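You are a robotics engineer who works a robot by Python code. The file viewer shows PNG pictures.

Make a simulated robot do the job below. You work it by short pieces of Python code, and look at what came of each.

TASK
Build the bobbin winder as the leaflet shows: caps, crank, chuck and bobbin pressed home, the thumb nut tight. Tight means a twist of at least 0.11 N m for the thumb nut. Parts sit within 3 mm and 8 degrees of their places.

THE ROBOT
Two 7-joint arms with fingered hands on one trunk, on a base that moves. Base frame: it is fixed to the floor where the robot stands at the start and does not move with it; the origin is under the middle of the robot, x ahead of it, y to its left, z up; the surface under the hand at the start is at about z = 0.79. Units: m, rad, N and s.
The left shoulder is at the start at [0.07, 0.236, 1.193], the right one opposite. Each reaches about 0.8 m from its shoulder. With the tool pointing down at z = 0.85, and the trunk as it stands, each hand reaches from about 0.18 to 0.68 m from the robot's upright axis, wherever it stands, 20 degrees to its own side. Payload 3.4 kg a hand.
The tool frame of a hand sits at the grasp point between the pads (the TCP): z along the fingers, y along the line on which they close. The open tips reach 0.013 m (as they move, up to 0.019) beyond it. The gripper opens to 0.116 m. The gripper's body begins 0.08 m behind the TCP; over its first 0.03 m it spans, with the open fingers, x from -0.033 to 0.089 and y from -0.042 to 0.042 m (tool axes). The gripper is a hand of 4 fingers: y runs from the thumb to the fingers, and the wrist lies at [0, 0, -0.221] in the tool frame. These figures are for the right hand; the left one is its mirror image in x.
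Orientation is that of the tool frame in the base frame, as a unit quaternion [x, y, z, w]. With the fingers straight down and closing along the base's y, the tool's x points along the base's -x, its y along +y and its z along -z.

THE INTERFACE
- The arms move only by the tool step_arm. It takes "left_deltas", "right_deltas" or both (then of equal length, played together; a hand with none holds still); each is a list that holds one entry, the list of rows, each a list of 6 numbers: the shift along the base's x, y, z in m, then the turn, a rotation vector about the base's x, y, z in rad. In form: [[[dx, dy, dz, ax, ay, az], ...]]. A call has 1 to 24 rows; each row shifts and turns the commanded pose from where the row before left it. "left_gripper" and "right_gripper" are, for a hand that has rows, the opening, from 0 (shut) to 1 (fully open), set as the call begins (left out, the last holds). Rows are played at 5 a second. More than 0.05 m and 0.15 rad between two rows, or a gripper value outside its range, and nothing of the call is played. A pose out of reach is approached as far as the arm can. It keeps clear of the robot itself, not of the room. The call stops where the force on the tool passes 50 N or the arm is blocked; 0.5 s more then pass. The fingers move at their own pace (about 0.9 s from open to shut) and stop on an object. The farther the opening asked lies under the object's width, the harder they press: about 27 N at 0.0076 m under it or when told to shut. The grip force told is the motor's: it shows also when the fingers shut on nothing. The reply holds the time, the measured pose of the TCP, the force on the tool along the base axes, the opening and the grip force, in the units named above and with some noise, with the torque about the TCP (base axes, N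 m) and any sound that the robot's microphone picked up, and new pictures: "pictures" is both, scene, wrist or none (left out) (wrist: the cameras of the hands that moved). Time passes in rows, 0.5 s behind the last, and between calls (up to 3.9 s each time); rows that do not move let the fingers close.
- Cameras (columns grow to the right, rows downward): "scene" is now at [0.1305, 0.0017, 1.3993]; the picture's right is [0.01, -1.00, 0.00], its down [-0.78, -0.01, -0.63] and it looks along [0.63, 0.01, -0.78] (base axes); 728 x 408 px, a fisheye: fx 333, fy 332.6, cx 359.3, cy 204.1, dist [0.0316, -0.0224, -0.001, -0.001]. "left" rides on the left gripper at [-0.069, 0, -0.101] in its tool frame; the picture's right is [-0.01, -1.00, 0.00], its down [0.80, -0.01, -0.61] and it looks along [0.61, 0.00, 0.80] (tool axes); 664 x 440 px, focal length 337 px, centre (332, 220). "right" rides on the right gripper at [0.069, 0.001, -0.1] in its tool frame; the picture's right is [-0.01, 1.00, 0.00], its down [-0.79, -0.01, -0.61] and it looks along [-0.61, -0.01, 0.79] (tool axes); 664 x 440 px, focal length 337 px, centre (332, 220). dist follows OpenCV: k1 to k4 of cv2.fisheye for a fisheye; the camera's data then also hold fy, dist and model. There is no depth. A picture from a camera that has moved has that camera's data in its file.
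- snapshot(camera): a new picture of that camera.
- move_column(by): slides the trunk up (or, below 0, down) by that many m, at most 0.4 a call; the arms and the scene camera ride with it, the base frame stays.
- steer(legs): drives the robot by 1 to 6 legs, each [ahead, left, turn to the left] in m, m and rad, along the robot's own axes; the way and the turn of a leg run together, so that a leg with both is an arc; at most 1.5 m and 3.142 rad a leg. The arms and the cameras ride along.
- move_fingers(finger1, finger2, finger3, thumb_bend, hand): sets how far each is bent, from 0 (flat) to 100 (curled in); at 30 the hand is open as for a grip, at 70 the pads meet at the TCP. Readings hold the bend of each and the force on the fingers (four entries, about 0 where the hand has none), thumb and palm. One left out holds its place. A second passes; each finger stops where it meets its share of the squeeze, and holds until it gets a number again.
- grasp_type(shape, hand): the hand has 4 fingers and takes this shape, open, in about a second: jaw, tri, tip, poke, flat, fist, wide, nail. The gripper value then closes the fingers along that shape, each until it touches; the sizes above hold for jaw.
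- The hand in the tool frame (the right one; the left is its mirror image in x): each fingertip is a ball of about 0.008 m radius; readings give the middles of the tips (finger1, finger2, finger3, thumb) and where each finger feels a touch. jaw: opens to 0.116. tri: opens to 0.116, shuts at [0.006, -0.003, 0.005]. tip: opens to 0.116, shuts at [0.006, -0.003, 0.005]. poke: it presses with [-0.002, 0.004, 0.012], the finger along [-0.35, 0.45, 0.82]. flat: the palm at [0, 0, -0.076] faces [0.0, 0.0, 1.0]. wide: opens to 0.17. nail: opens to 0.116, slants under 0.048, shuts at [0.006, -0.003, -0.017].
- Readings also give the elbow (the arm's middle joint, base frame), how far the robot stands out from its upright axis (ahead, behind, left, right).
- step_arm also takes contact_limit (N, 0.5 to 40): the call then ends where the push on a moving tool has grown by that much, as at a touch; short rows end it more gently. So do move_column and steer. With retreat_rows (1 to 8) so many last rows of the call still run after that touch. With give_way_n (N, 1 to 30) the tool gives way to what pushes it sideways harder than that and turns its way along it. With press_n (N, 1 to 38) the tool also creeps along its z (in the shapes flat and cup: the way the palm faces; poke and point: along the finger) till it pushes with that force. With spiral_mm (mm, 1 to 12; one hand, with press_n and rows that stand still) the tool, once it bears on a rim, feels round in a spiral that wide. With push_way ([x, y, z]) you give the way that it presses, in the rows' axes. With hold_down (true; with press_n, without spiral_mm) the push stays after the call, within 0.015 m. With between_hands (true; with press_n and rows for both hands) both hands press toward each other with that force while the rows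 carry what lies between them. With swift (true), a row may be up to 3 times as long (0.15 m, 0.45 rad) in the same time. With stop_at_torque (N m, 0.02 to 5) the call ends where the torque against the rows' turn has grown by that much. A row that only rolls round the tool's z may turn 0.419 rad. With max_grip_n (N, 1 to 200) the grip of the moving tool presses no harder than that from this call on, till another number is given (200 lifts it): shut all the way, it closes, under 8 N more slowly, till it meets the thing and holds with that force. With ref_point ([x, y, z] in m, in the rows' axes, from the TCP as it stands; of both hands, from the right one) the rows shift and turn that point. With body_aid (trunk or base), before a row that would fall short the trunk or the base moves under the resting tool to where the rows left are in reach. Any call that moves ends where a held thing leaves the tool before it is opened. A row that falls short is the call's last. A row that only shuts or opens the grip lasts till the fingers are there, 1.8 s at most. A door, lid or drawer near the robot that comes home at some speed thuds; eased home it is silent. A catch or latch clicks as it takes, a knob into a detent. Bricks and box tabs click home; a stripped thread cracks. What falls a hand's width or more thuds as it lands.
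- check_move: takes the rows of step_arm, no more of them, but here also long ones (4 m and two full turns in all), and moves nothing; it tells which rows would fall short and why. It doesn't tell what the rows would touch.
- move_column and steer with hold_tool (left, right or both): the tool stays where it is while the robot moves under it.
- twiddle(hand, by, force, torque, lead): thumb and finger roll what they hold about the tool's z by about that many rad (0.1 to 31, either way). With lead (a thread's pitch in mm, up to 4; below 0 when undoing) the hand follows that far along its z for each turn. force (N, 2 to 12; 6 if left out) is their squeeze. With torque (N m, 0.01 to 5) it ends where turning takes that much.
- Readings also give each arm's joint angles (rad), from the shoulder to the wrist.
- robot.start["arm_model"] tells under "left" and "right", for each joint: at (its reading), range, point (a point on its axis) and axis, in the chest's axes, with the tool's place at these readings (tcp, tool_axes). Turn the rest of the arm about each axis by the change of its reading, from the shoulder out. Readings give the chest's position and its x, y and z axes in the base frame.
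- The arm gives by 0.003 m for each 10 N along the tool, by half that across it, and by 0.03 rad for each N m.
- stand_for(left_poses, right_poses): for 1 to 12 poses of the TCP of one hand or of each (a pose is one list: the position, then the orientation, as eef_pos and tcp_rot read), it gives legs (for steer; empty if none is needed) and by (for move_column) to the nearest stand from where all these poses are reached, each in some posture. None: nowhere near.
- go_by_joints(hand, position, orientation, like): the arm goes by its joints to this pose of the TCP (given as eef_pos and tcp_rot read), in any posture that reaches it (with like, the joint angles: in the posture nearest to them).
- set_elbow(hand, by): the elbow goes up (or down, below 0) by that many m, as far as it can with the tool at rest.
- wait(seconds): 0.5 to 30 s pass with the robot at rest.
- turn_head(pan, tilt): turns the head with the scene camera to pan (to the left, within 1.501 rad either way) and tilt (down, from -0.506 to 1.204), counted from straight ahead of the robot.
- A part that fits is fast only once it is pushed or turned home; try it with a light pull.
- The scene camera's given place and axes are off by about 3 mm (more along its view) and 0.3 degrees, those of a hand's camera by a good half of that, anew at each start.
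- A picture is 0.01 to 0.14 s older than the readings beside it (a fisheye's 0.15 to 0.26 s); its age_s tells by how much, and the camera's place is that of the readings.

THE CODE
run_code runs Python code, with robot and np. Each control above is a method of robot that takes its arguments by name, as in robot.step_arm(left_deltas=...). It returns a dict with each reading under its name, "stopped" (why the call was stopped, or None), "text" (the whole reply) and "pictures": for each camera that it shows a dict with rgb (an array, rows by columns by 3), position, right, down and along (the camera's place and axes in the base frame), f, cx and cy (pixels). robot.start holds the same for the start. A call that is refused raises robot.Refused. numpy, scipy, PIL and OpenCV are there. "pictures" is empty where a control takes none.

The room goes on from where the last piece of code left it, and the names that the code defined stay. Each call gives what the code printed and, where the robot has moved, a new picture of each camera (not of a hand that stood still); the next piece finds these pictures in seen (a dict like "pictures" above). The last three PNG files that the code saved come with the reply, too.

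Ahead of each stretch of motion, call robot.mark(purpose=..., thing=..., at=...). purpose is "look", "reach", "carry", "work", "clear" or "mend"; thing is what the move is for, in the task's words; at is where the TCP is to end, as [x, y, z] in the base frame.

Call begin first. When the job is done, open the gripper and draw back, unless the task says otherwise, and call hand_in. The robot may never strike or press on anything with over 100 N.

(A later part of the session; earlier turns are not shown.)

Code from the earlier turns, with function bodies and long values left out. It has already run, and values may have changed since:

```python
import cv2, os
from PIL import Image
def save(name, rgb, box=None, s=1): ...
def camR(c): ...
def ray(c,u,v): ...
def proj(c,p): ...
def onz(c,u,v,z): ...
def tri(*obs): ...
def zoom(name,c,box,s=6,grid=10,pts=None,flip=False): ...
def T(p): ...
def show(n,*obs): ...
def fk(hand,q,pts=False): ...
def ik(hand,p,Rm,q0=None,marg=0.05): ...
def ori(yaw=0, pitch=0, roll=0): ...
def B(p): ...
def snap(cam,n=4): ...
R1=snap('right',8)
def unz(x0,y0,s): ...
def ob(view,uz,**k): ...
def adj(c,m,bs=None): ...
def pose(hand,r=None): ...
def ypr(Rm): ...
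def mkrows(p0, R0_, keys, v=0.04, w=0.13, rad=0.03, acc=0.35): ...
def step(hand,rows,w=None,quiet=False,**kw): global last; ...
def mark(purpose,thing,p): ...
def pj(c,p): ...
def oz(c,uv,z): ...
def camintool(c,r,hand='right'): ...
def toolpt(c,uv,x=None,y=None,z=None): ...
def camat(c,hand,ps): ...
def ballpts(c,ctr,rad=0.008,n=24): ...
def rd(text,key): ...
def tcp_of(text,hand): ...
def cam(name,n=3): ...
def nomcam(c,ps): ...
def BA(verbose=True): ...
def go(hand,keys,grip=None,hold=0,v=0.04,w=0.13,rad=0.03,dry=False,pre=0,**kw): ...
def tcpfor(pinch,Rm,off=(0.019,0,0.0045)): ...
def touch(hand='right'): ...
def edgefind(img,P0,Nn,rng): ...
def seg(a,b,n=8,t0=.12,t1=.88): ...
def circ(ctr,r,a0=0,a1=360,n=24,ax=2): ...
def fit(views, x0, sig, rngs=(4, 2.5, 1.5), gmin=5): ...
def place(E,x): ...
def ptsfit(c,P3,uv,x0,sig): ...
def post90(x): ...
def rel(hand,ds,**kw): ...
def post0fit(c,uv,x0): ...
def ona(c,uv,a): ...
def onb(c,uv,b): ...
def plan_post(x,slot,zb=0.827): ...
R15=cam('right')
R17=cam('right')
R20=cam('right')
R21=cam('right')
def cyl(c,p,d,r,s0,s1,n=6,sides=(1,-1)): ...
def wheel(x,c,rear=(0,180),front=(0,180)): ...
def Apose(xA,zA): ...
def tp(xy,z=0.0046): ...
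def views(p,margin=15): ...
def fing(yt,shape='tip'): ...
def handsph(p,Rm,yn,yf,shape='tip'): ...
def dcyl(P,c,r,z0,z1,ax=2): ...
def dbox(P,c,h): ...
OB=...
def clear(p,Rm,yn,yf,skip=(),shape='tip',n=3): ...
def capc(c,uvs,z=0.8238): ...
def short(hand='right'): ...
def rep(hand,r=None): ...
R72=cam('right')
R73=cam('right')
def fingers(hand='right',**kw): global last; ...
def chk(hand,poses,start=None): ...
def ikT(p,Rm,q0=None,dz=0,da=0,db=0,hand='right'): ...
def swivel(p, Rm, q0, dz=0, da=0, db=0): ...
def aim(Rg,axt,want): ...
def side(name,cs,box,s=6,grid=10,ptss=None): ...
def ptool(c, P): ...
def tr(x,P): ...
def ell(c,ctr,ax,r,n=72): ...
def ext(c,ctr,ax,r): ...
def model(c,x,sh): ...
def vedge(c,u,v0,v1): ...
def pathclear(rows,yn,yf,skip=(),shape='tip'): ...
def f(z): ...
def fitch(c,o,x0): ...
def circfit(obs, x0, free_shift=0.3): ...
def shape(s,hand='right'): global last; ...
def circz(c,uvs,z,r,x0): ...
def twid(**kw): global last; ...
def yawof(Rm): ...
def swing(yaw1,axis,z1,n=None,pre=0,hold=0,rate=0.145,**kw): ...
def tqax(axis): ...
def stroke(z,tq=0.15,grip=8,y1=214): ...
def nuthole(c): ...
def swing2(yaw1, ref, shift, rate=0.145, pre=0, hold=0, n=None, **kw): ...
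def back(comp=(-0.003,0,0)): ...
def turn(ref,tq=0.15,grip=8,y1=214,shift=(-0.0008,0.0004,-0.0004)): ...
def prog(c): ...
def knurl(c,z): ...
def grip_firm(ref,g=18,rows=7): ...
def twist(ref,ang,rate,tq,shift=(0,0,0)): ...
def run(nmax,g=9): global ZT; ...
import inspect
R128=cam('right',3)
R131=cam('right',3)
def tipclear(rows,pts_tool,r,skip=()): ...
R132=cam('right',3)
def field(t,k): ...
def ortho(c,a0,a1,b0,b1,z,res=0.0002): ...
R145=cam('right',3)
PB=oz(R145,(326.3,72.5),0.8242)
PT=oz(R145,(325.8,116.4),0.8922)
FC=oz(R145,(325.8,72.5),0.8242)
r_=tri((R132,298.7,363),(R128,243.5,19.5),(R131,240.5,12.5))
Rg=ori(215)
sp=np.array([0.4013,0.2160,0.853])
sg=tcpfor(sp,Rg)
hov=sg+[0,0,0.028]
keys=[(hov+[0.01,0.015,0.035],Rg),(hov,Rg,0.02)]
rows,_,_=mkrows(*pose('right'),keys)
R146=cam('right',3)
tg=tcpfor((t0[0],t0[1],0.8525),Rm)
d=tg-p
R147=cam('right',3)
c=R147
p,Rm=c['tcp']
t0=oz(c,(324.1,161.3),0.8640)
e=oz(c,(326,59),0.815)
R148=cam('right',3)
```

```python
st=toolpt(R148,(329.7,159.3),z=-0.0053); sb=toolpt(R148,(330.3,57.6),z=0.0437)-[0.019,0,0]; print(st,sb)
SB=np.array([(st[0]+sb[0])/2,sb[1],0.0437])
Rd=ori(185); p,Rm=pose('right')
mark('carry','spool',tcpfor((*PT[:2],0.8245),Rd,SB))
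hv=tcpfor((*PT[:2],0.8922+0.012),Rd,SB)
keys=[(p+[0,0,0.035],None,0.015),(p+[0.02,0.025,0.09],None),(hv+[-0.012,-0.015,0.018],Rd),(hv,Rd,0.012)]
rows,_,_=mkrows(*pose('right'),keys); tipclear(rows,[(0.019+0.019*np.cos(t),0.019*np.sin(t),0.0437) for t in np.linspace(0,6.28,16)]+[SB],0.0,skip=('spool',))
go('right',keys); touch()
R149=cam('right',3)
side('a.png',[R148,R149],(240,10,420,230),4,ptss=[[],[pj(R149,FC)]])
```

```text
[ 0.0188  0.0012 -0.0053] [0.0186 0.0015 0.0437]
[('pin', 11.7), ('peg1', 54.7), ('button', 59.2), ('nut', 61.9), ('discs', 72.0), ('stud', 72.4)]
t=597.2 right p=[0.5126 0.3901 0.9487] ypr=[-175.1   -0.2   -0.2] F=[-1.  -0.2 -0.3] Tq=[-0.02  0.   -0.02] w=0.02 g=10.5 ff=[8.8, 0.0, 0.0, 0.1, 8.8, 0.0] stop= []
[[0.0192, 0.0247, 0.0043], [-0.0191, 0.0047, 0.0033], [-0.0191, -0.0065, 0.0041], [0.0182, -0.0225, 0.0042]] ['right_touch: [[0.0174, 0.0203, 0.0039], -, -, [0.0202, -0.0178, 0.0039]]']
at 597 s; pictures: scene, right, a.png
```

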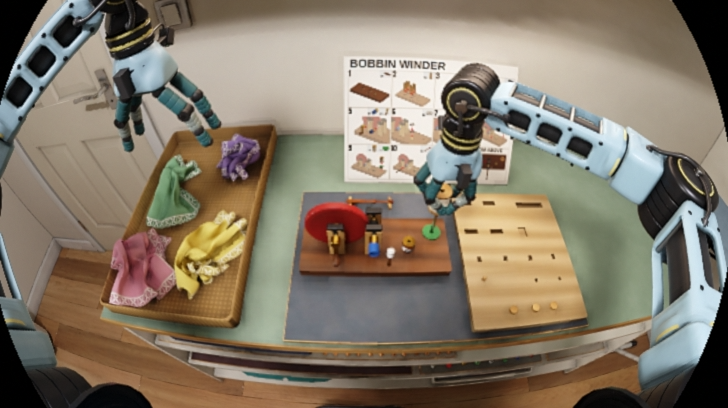

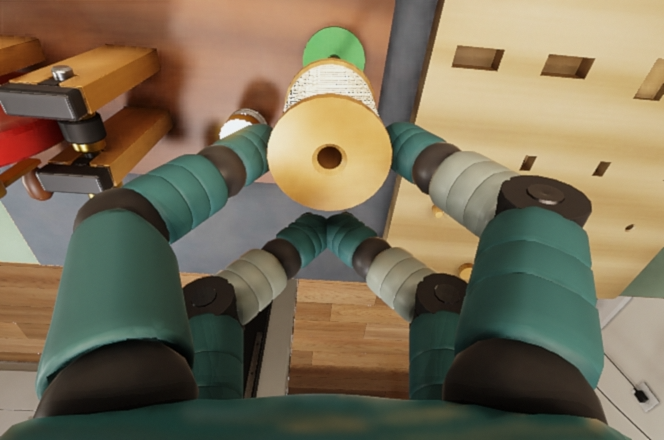

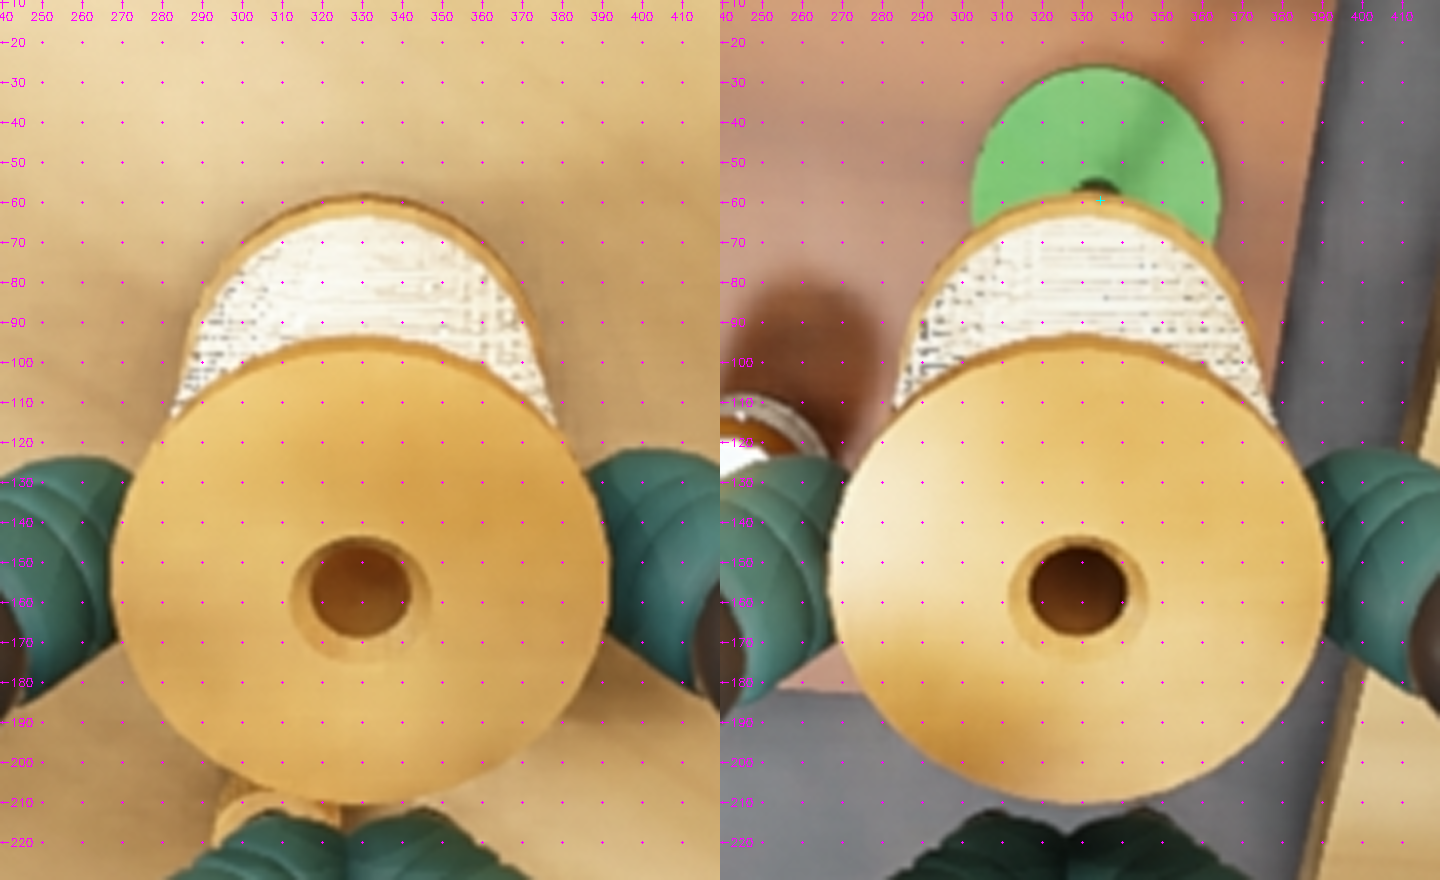

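```python
from scipy.optimize import least_squares
def feltfit(c):
    im=c['rgb'].astype(float); g=im[...,1]-im[...,0]
    big=cv2.resize(g[:130,270:400],None,fx=4,fy=4,interpolation=cv2.INTER_CUBIC)
    m=(big>5).astype(np.uint8); cs,_=cv2.findContours(m,cv2.RETR_EXTERNAL,cv2.CHAIN_APPROX_NONE); k=max(cs,key=len)[:,0,:]
    uv=np.c_[(k[:,0]+.5)/4-.5+270,(k[:,1]+.5)/4-.5]
    P=np.array([oz(c,q,0.8235)[:2] for q in uv[::3]])
    r=least_squares(lambda x:np.linalg.norm(P-x[:2],axis=1)-x[2],[0.5327,0.3878,0.019],loss='cauchy',f_scale=0.0002)
    return r.x
f145=feltfit(R145); f149=feltfit(R149); print(f145,f149)
PTF=PT[:2]-f145[:2]; print('pin top - felt',PTF)
c=R149; p,Rm=c['tcp']
sb=toolpt(c,(330.0,57.2),z=0.0437)-[0.019,0,0]; print(sb); SB=sb
d=np.r_[f149[:2]+PTF,0.8922]-(p+Rm@SB); print(d)
```

```text
[0.532  0.3877 0.0191] [0.5307 0.3884 0.0192]
pin top - felt [0.0007 0.0003]
[0.0187 0.0014 0.0437]
[ 0.0002 -0.0015 -0.0127]
at 597 s; pictures: none, as the robot has not moved
```

```python
rel('right',[[0.0001,-0.0008,-0.004],[0,0,-0.004]]+[[0,0,-0.0025]]*6,contact_limit=2); touch()
R150=cam('right',3); print(feltfit(R150))
side('a.png',[R149,R150],(240,10,420,230),4)
```

```text
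t=599.2 right p=[0.5143 0.3882 0.926 ] ypr=[-175.1   -0.2   -0.2] F=[ 0.3  0.2 -0.1] Tq=[-0.04  0.    0.02] w=0.02 g=9.9 ff=[8.7, 0.0, 0.1, 0.0, 8.8, 0.0] stop= []
[[0.0192, 0.0247, 0.0043], [-0.0191, 0.0047, 0.0033], [-0.0191, -0.0065, 0.0041], [0.0182, -0.0225, 0.0042]] ['right_touch: [[0.0169, 0.0204, 0.0035], -, -, [0.0206, -0.0169, 0.0047]]']
[0.5313 0.3876 0.0192]
at 599 s; pictures: scene, right, a.png
```

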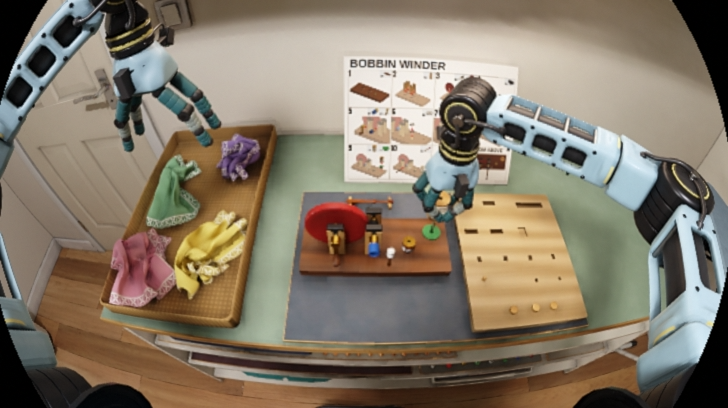

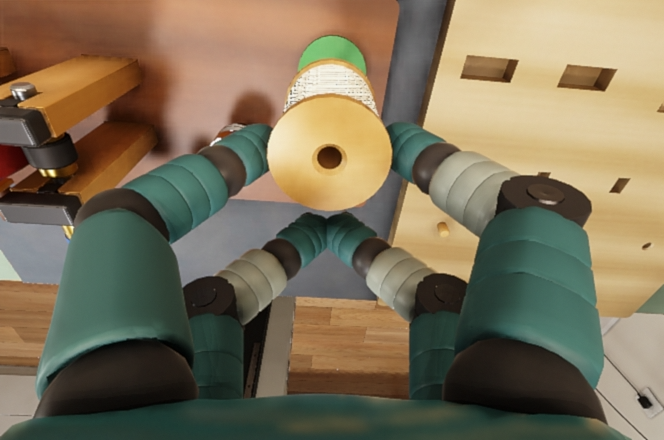

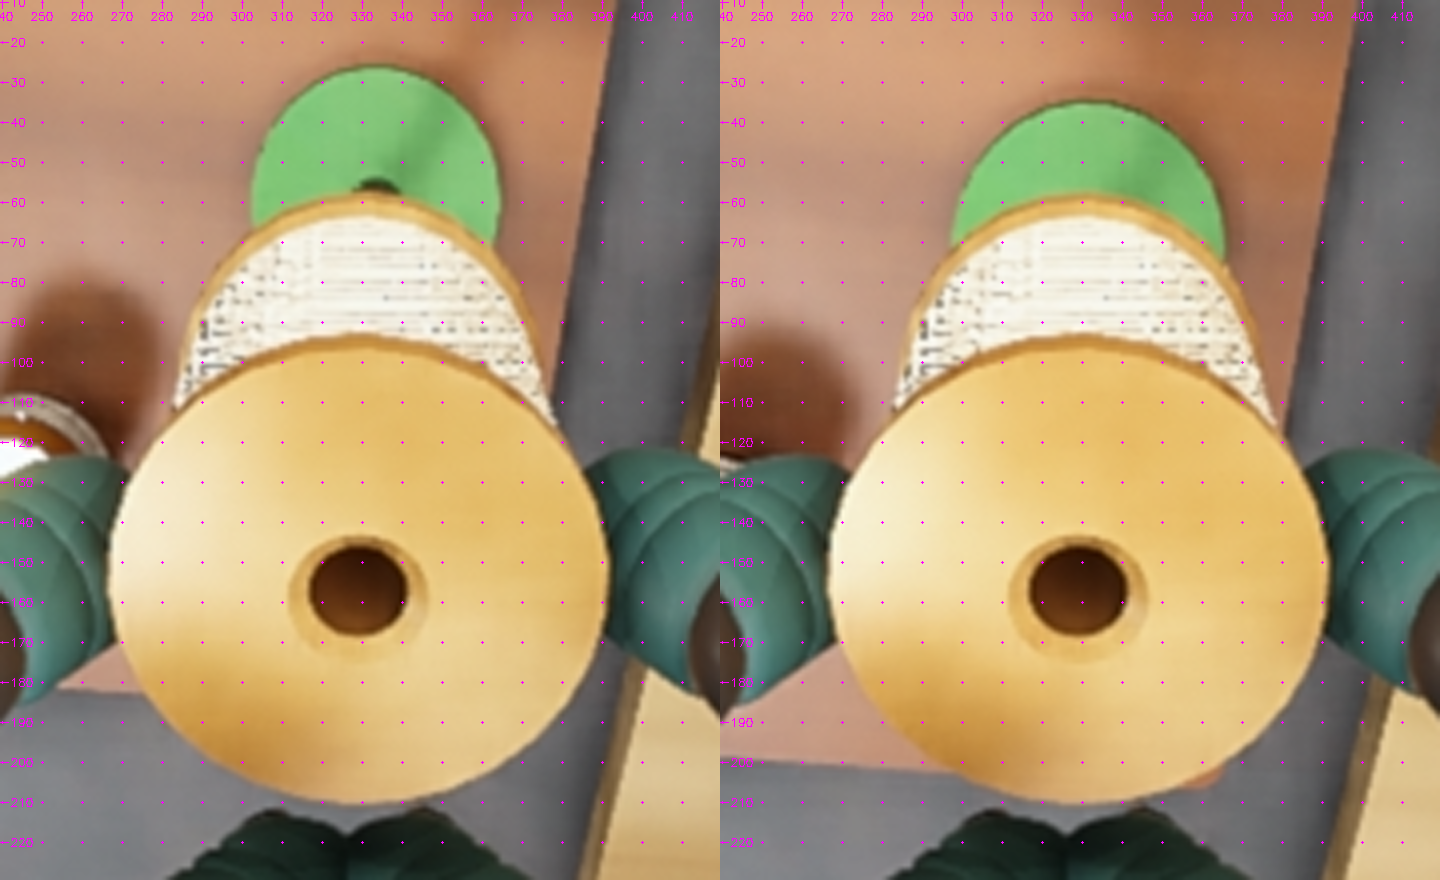

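```python
p,Rm=pose('right'); print((p+Rm@SB), clear(np.r_[p[:2],0.868],Rm,0.031,0.031,skip=('pin','felt')))
rel('right',[[-0.0003,0,-0.005]]+[[0,0,-0.005]]*9+[[0,0,-0.002]]*8,contact_limit=2.5); touch()
R151=cam('right',3)
side('a.png',[R150,R151],(240,10,420,230),4)
```

```text
[0.5329 0.3883 0.8822] [(7.2, 'nut', 'far-'), (17.1, 'discs', 'far-'), (18.9, 'stud', 'far-')]
t=602.9 right p=[0.5131 0.3888 0.8693] ypr=[-175.1   -0.1   -0.1] F=[ 0.7  0.1 -0.1] Tq=[-0.01 -0.01  0.  ] w=0.02 g=9.8 ff=[8.9, 0.0, 0.0, 0.0, 8.9, 0.1] stop=stopped in row 16 (right hand): the force on the tool changed by as much as was asked; the []
[[0.0192, 0.0247, 0.0043], [-0.0191, 0.0047, 0.0033], [-0.0191, -0.0065, 0.0041], [0.0182, -0.0225, 0.0042]] ['right_touch: [[0.0169, 0.0199, 0.0037], -, -, [0.0197, -0.0174, 0.0043]]']
at 603 s; pictures: scene, right, a.png
```

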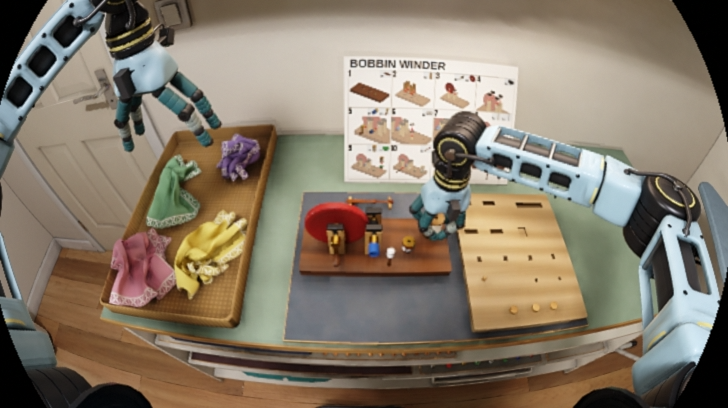

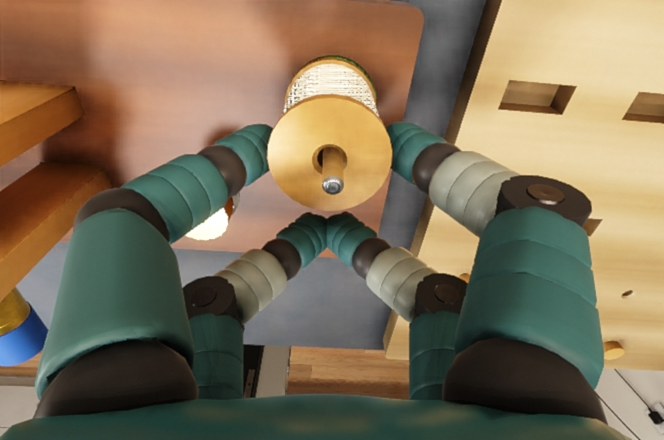

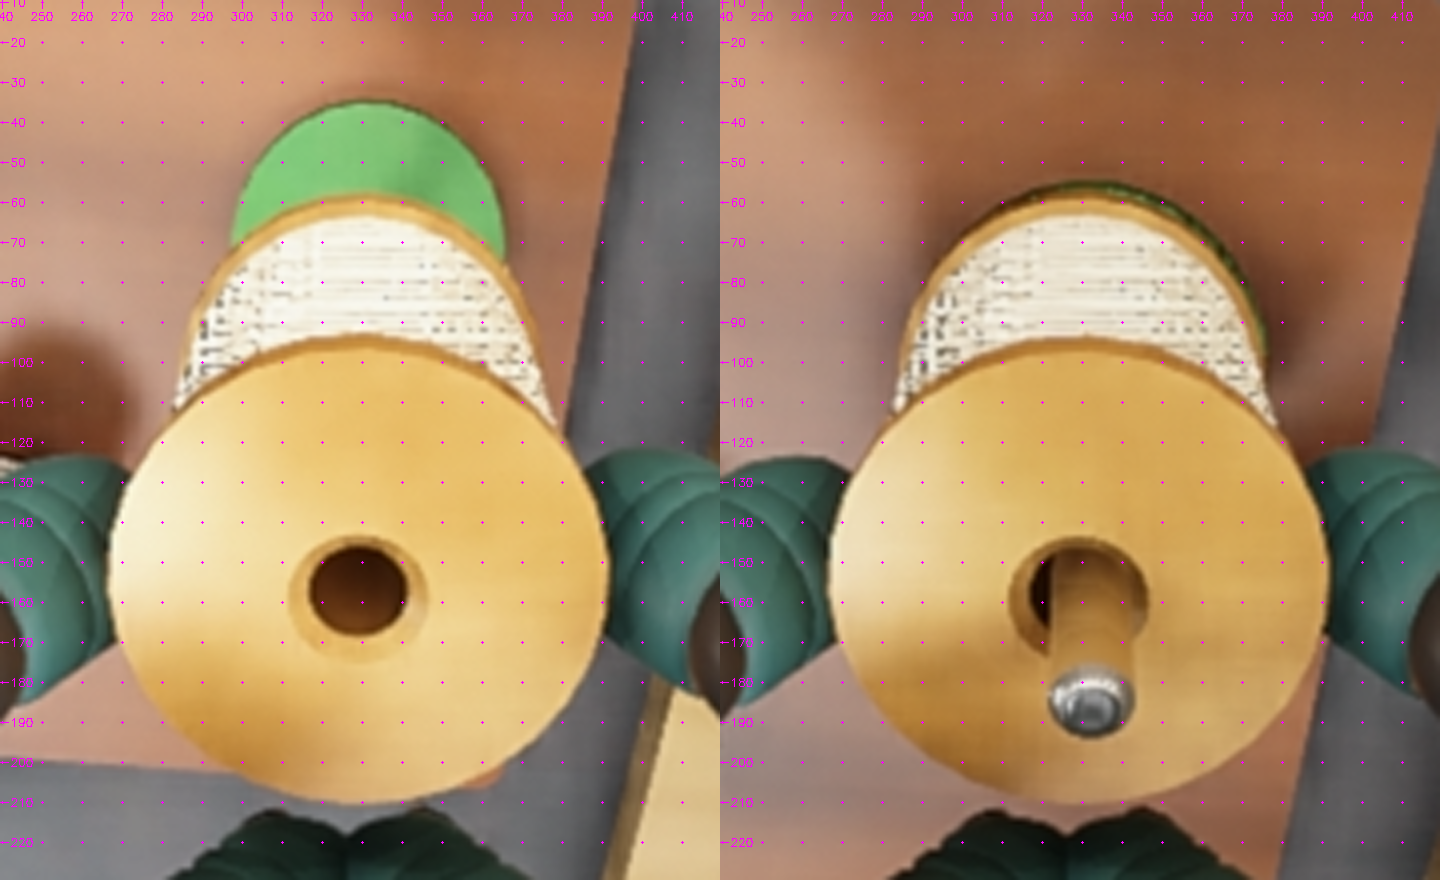

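```python
OB['spool']=(dcyl,((0.5325,0.388),0.0195,0.82,0.874))
V=views((0.6265,0.515,0.81)); print(V)
names=[v[0] for v in sorted(V,key=lambda v:v[2])]
ims=[]
for k in names[:60]:
    im=ortho(globals()[k],0.60,0.655,0.445,0.585,0.81,res=0.0005); cv2.putText(im,k,(30,105),0,.5,(255,255,0),1); ims.append(im[:110,:280])
while len(ims)%5: ims.append(np.zeros_like(ims[0]))
Image.fromarray(np.concatenate([np.concatenate(ims[i:i+5],1) for i in range(0,len(ims),5)],0)).save('a.png')
```

```text
[('R2', [252, 317], 0.369, [0.538, 0.229, 1.025]), ('R3', [240, 352], 0.349, [0.534, 0.228, 0.985]), ('R4', [240, 352], 0.349, [0.534, 0.228, 0.985]), ('R5', [249, 320], 0.372, [0.533, 0.226, 1.024]), ('R6', [235, 351], 0.327, [0.537, 0.246, 0.974]), ('R7', [242, 316], 0.346, [0.536, 0.247, 1.01]), ('R12', [240, 217], 0.259, [0.479, 0.584, 1.011]), ('R13', [237, 235], 0.242, [0.479, 0.583, 0.991]), ('R14', [329, 347], 0.389, [0.614, 0.185, 1.014]), ('R15', [330, 351], 0.382, [0.615, 0.188, 1.008]), ('R16', [57, 95], 0.237, [0.487, 0.466, 0.995]), ('R17', [34, 104], 0.222, [0.489, 0.467, 0.977]), ('R20', [338, 217], 0.248, [0.479, 0.506, 1.009]), ('R21', [338, 234], 0.233, [0.479, 0.506, 0.99]), ('R52', [327, 263], 0.289, [0.423, 0.513, 1.016]), ('R53', [330, 276], 0.281, [0.421, 0.51, 1.002]), ('R54', [329, 285], 0.274, [0.421, 0.511, 0.992]), ('R55', [329, 378], 0.509, [0.609, 0.063, 1.044]), ('R65', [250, 204], 0.274, [0.477, 0.584, 1.029]), ('R66', [245, 211], 0.259, [0.481, 0.584, 1.013]), ('R67', [245, 212], 0.259, [0.482, 0.583, 1.013]), ('R68', [246, 211], 0.26, [0.48, 0.583, 1.014]), ('R69', [244, 212], 0.258, [0.481, 0.584, 1.012]), ('R72', [333, 197], 0.266, [0.48, 0.517, 1.032]), ('R73', [340, 214], 0.251, [0.478, 0.513, 1.012]), ('R77', [266, 265], 0.324, [0.404, 0.582, 1.036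]), ('R78', [261, 281], 0.314, [0.4, 0.584, 1.017]), ('R79', [621, 342], 0.362, [0.384, 0.293, 0.961]), ('R80', [648, 377], 0.352, [0.383, 0.292, 0.933]), ('R81', [647, 382], 0.352, [0.381, 0.294, 0.931]), ('R82', [339, 267], 0.319, [0.401, 0.515, 1.035]), ('R83', [339, 280], 0.307, [0.401, 0.514, 1.017]), ('R98', [323, 18], 0.285, [0.399, 0.512, 0.98]), ('R105c', [57, 240], 0.242, [0.509, 0.359, 0.953]), ('R106', [42, 254], 0.233, [0.51, 0.36, 0.94]), ('R107', [48, 257], 0.236, [0.511, 0.357, 0.942]), ('R108', [23, 279], 0.229, [0.509, 0.356, 0.926]), ('R112', [51, 258], 0.24, [0.509, 0.354, 0.943]), ('R113', [34, 274], 0.231, [0.509, 0.356, 0.93]), ('R120', [623, 187], 0.224, [0.46, 0.476, 0.955])]
at 603 s; pictures: a.png
```

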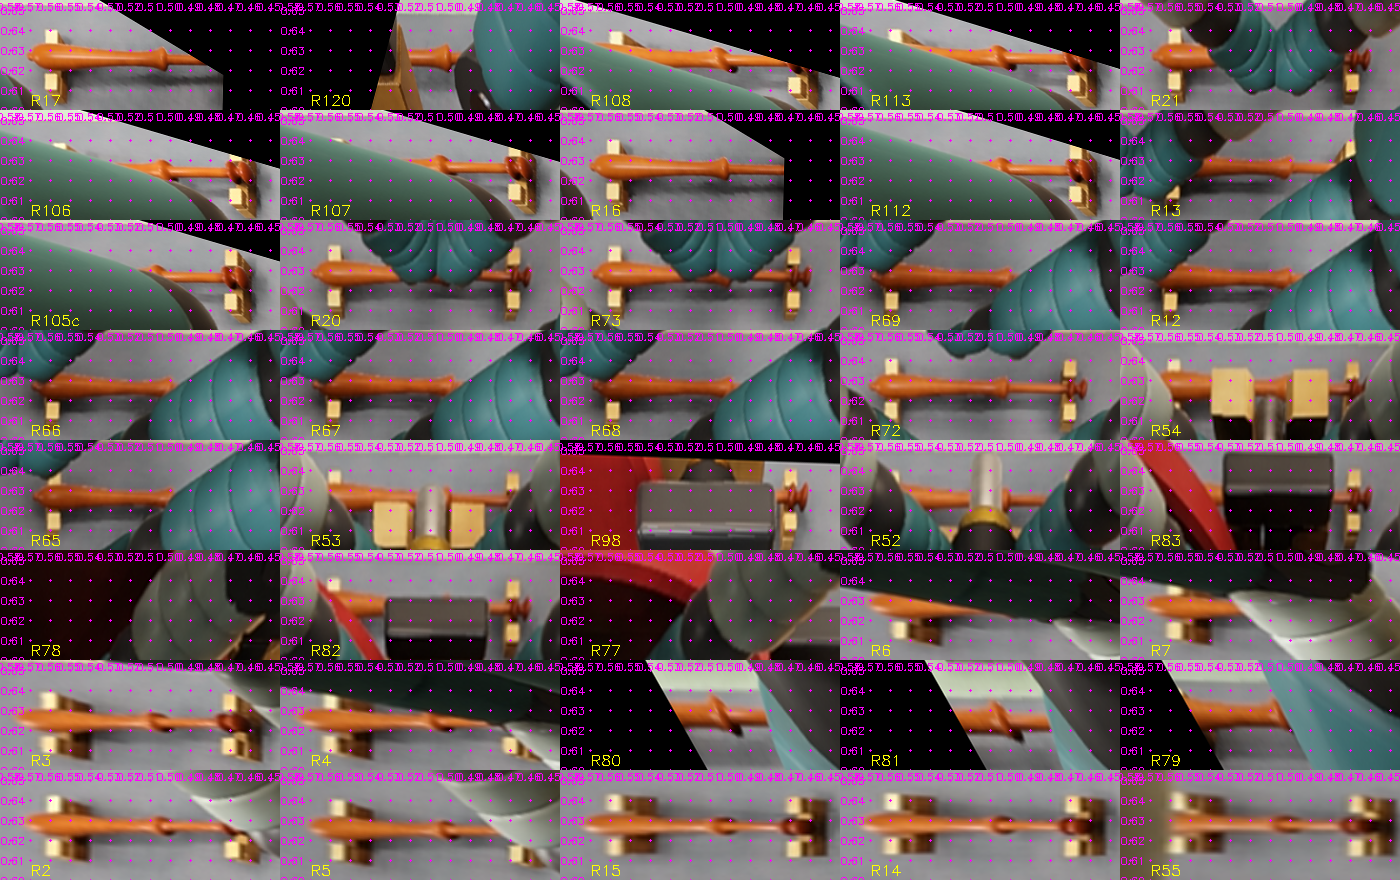

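```python
ims=[ortho(c,0.605,0.65,0.45,0.58,0.812,res=0.0001)[:450,:1300] for c in (R72,R17,R15)]
Image.fromarray(np.concatenate(ims,0)).save('a.png')
zoom('b.png',R1,(130,140,490,400),4,0,flip=True)
im=Image.open('b.png').crop((400,700,1440,980)).resize((1560,420),Image.BICUBIC); im.save('b.png')
```

```text
at 603 s; pictures: a.png, b.png
```

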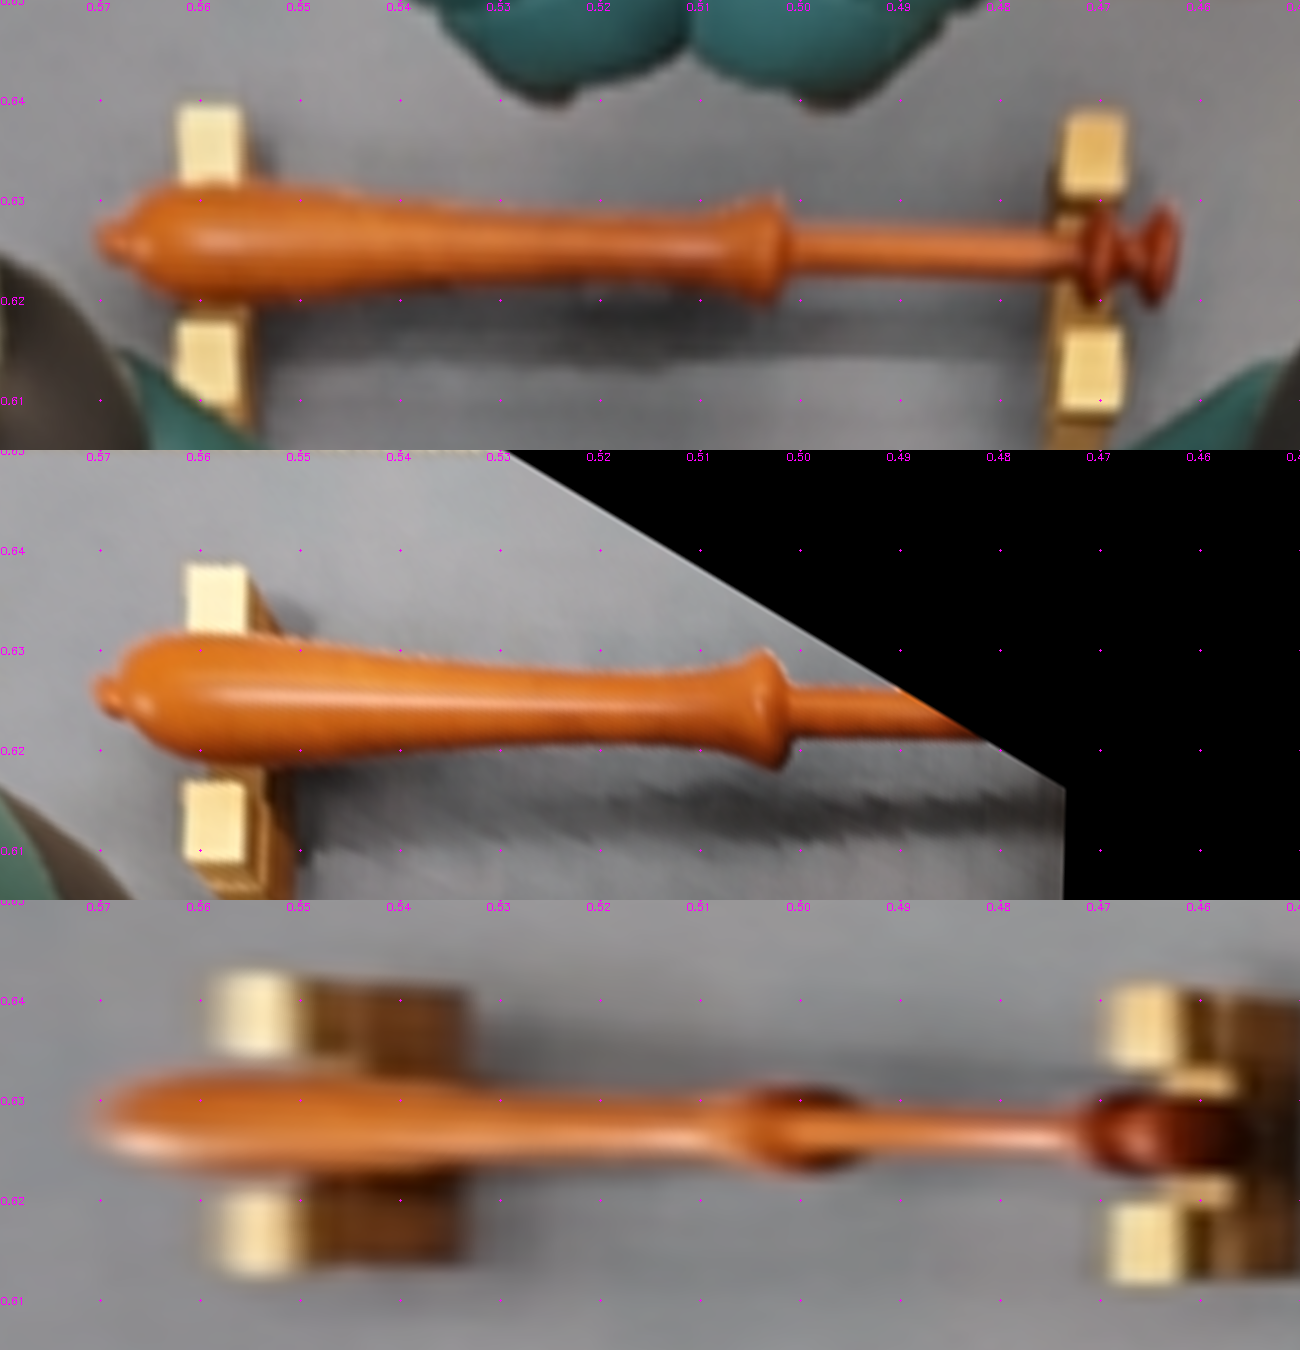

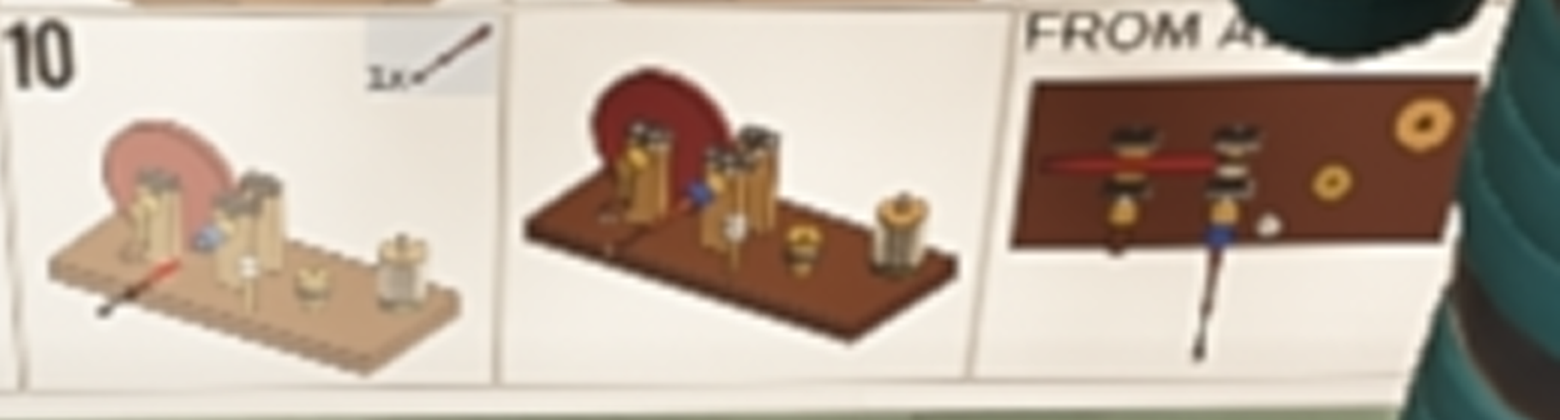

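```python
def uvof(c,a,b,z=0.812): return pj(c,(a,b,z))
col=tri((R72,*uvof(R72,0.6251,0.5030)),(R17,*uvof(R17,0.6241,0.5029)),(R15,*uvof(R15,0.6270,0.4995))); print('collar',T(col[0]),col[1])
tp=tri((R72,*uvof(R72,0.6260,0.5690)),(R17,*uvof(R17,0.6254,0.5690))); print('tip knob',T(tp[0]),tp[1])
cr=tri((R72,*uvof(R72,0.6142,0.5593)),(R17,*uvof(R17,0.6129,0.5585)),(R15,*uvof(R15,0.6168,0.5540))); print('cradle ear',T(cr[0]),cr[1])
cr=tri((R72,*uvof(R72,0.6131,0.4707)),(R15,*uvof(R15,0.6157,0.4655))); print('cradle ear2',T(cr[0]),cr[1])
OB['cr1']=(dbox,((0.6275,0.559,0.806),(0.0145,0.003,0.009))); OB['cr2']=(dbox,((0.6265,0.4705,0.806),(0.0145,0.003,0.009)))
OB['mat']=(dbox,((0.5,0.5,0.788),(0.17,0.19,0.01)))
for pit in (0,4,6,8,10,12,15,20):
    Rg=ori(89.3,pit); q=tcpfor((0.627,0.514,0.809),Rg,(0,0,0.0045))
    print(pit,clear(q,Rg,0.016,0.016,n=4)); chk('right',[(q,Rg)])
```

```text
collar [0.6268 0.5032 0.8094] [[0.5, -0.0], [-1.5, -0.5], [0.3, -0.2]]
tip knob [0.6259 0.5691 0.8118] [[0.1, -0.3], [-0.5, -0.0]]
cradle ear [0.6164 0.5604 0.8082] [[0.6, -0.1], [-1.3, -0.2], [0.4, -0.3]]
cradle ear2 [0.6155 0.47   0.8086] [[0.1, 0.3], [0.2, -0.2]]
0 [(3.3, 'mat', 'near+'), (13.7, 'cr2', 'near-'), (15.2, 'cr1', 'far+'), (16.2, 'board', 'near+')]
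right hand would fall short: row 1 (row 1: the arm is stretched; short by 0.023 m and 0.209 rad; the last pose is in reach with the trunk moved by -0.15 m; with body_aid the robot looks for a place from which the rows are in reach)
4 [(2.2, 'mat', 'near+'), (12.9, 'board', 'near+'), (13.7, 'cr2', 'near-'), (15.2, 'cr1', 'far+')]
right hand would fall short: row 1 (row 1: the arm is stretched; short by 0.008 m and 0.052 rad; the last pose is in reach with the trunk moved by -0.05 m; with body_aid the robot looks for a place from which the rows are in reach)
6 [(1.6, 'mat', 'near+'), (11.1, 'board', 'near+'), (13.7, 'cr2', 'near-'), (15.2, 'cr1', 'far+')]
every row is in reach
8 [(1.0, 'mat', 'near+'), (9.3, 'board', 'near+'), (13.7, 'cr2', 'near-'), (15.2, 'cr1', 'far+')]
every row is in reach
10 [(0.5, 'mat', 'near+'), (7.6, 'board', 'near+'), (13.7, 'cr2', 'near-'), (15.2, 'cr1', 'far+')]
every row is in reach
12 [(-0.1, 'mat', 'near+'), (5.7, 'board', 'near+'), (13.6, 'cr2', 'near-'), (15.2, 'cr1', 'far+')]
every row is in reach
15 [(-0.9, 'mat', 'near+'), (2.9, 'board', 'near+'), (13.6, 'cr2', 'near-'), (15.1, 'cr1', 'far+')]
every row is in reach
20 [(-2.3, 'mat', 'near+'), (-1.8, 'board', 'near+'), (13.6, 'cr2', 'near-'), (14.9, 's3', 'palm')]
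every row is in reach
at 603 s; pictures: scene
```

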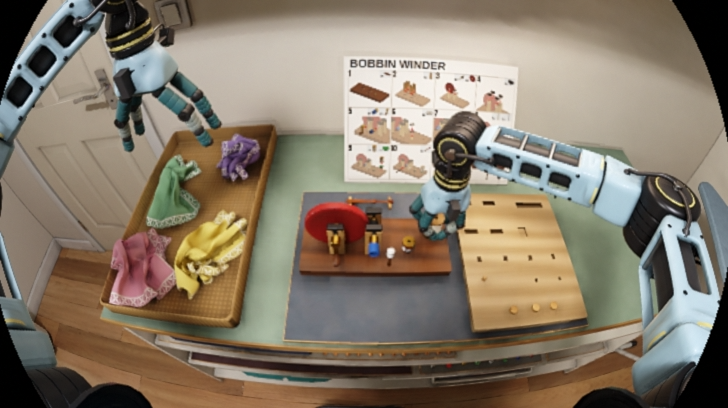

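```python
S=cam('scene',3)
for uv in ((345,181.5),(430,183),(506,183.5),(303,192.5),(450,193)): print(uv,oz(S,uv,0.797))
print(oz(R1,(490-80/4,400-983/4),0.797),oz(R1,(490-1300/4,400-975/4),0.797))
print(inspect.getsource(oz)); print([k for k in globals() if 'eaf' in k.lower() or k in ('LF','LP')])
r_=tri((S,351,63),(R1,490-(-20)/4,400-5/4)); print(T(r_[0]),r_[1])
```

```text
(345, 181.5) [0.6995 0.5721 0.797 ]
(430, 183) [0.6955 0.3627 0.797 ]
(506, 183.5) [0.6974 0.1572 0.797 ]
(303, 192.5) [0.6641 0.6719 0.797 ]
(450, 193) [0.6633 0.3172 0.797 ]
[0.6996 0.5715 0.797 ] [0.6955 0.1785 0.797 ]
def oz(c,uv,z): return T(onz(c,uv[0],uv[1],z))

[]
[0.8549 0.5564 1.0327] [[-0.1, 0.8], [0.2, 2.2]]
at 603 s; pictures: none, as the robot has not moved
```

```python
p,Rm=pose('right')
Rg=ori(89.3,9); bg=tcpfor((0.6270,0.5135,0.8095),Rg,(0,0,0.0045))
hov=bg+[-0.003,0,0.028]
p1=p+[0,0,0.052]
keysB=[(p1+[0.04,0.015,0.02],ori(150,4)),(hov+[-0.008,-0.01,0.07],Rg),(hov,Rg,0.02)]
rows=go('right',[(p1,None)]+keysB,dry=True); pathclear(rows[3:]*0+rows[3:],0.03,0.03) if False else None
pathclear(rows,0.03,0.03,skip=('spool','felt'))
```

```text
20 every row is in reach
right fingertips at the last pose, as now bent (base frame): [[0.744, 0.221, 0.833], [0.778, 0.247, 0.836], [0.788, 0.243, 0.838], [0.787, 0.202, 0.84]]
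[(11.3, 'nut', 'far-', 0), (15.9, 's3', 'far+', 17), (16.0, 'pin', 'near+', 0), (17.3, 'board', 'near+', 19)]
at 603 s; pictures: scene
```

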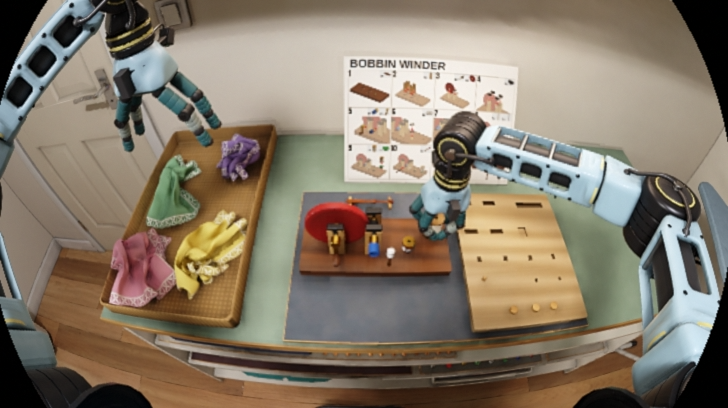

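```python
p,Rm=pose('right')
mark('clear','spool',p1)
go('right',[(p1,None,0.025)],grip=0.047,pre=3)
R152=cam('right',2)
mark('reach','bobbin',bg)
go('right',keysB,grip=0.017)
R153=cam('right',3); touch()
zoom('a.png',R153,(260,20,400,300),4,10,pts=[pj(R153,(0.6268,0.5032,0.8094)),pj(R153,(0.6275,0.570,0.8094)),pj(R153,(0.6263,0.462,0.8094))])
zoom('b.png',R152,(260,20,400,200),4,10)
```

```text
t=605.5 right p=[0.5116 0.3875 0.9198] ypr=[-175.1   -0.1   -0.1] F=[-0.2 -0.1  0.7] Tq=[ 0.    0.02 -0.03] w=0.0471 g=0.1 ff=[0.0, 0.1, 0.1, 0.0, 0.1, 0.1] stop= []
t=609.8 right p=[0.6271 0.5128 0.8421] ypr=[89.2  8.7 -0.2] F=[-0.3  0.1  0.2] Tq=[ 0.02 -0.    0.  ] w=0.018 g=0.1 ff=[0.0, 0.0, 0.1, 0.1, 0.0, 0.1] stop= []
[[0.0192, 0.0158, 0.0042], [-0.0189, 0.0162, 0.0039], [-0.0194, -0.0171, 0.0037], [0.0185, -0.0169, 0.0051]] []
at 610 s; pictures: scene, right, a.png, b.png
```

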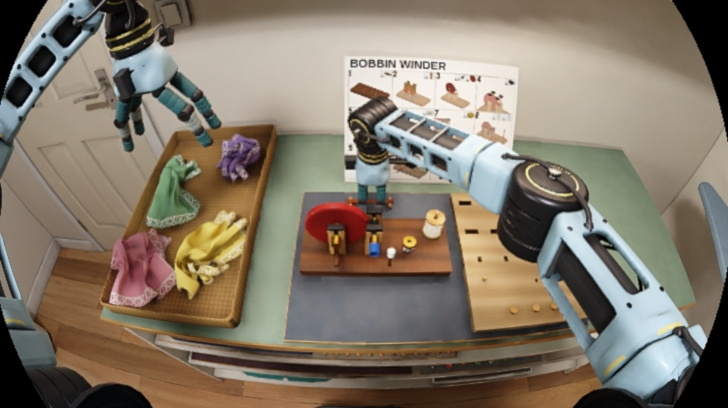

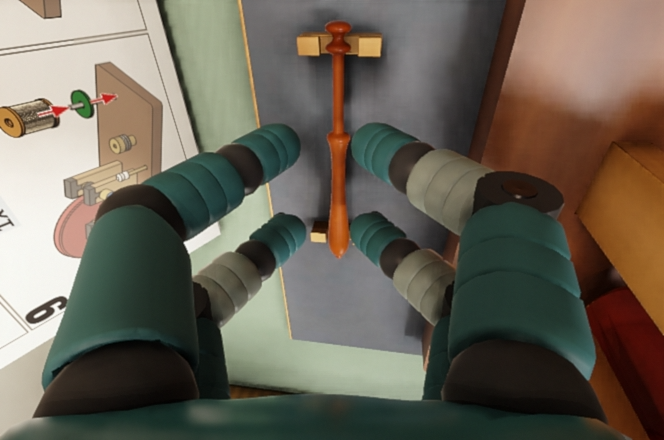

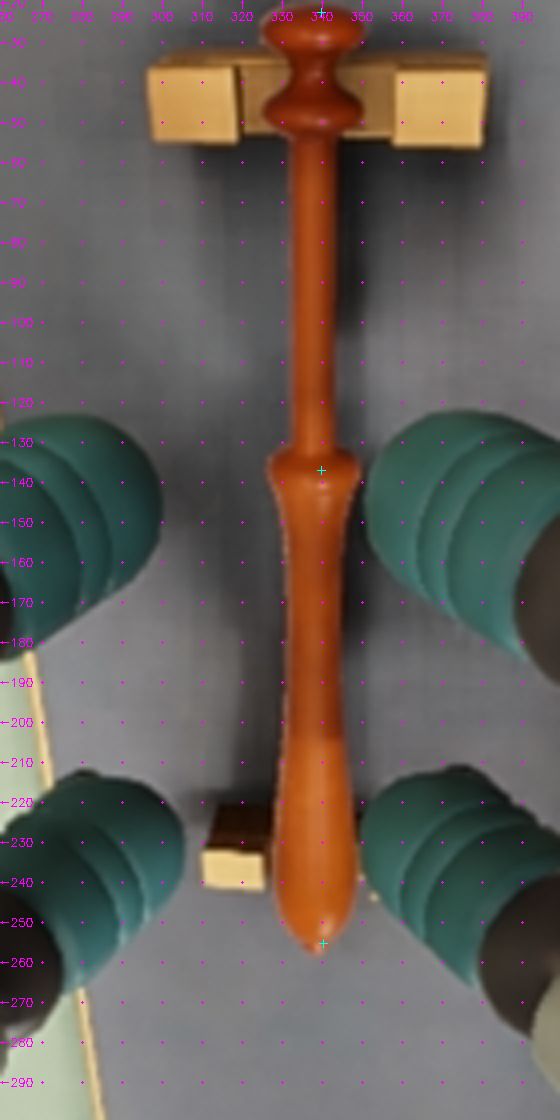

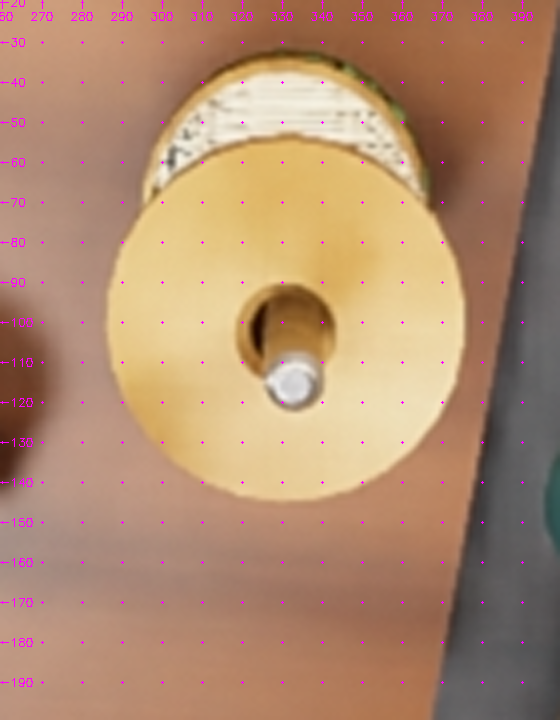

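```python
c=R153; p,Rm=c['tcp']
zoom('a.png',c,(290,10,390,70),10,10); zoom('b.png',c,(295,205,375,270),10,10)
for z in (0.806,0.808,0.810,0.812):
    e1=oz(c,(308.2,45.6),z); e2=oz(c,(317.9,237),z); e3=oz(c,(369.5,46.4),z)
    h=oz(c,(338,28.3),z); k=oz(c,(338,137.5),z); t=oz(c,(338.8,256),z)
    print(z,'ears',round(e2[1]-e1[1],4),round(e1[0]-e3[0],4),'len',round(t[1]-h[1],4),round(k[1]-h[1],4),h,k,t)
for cc in (R72,R73,R20,R21):
    pass
ims=[ortho(cc,0.605,0.65,0.45,0.58,0.8085,res=0.0001)[:450,:1300] for cc in (R72,R21,R153)]
Image.fromarray(np.concatenate(ims,0)).save('c.png')
```

```text
0.806 ears 0.0917 0.0224 len 0.1097 0.0407 [0.6274 0.4641 0.806 ] [0.6281 0.5049 0.806 ] [0.6288 0.5738 0.806 ]
0.808 ears 0.0903 0.0221 len 0.1081 0.0401 [0.6272 0.4639 0.808 ] [0.6278 0.504  0.808 ] [0.6285 0.5719 0.808 ]
0.81 ears 0.0889 0.0217 len 0.1064 0.0395 [0.6269 0.4636 0.81  ] [0.6275 0.5031 0.81  ] [0.6282 0.57   0.81  ]
0.812 ears 0.0876 0.0214 len 0.1048 0.0389 [0.6266 0.4633 0.812 ] [0.6272 0.5022 0.812 ] [0.6279 0.5681 0.812 ]
at 610 s; pictures: a.png, b.png, c.png
```

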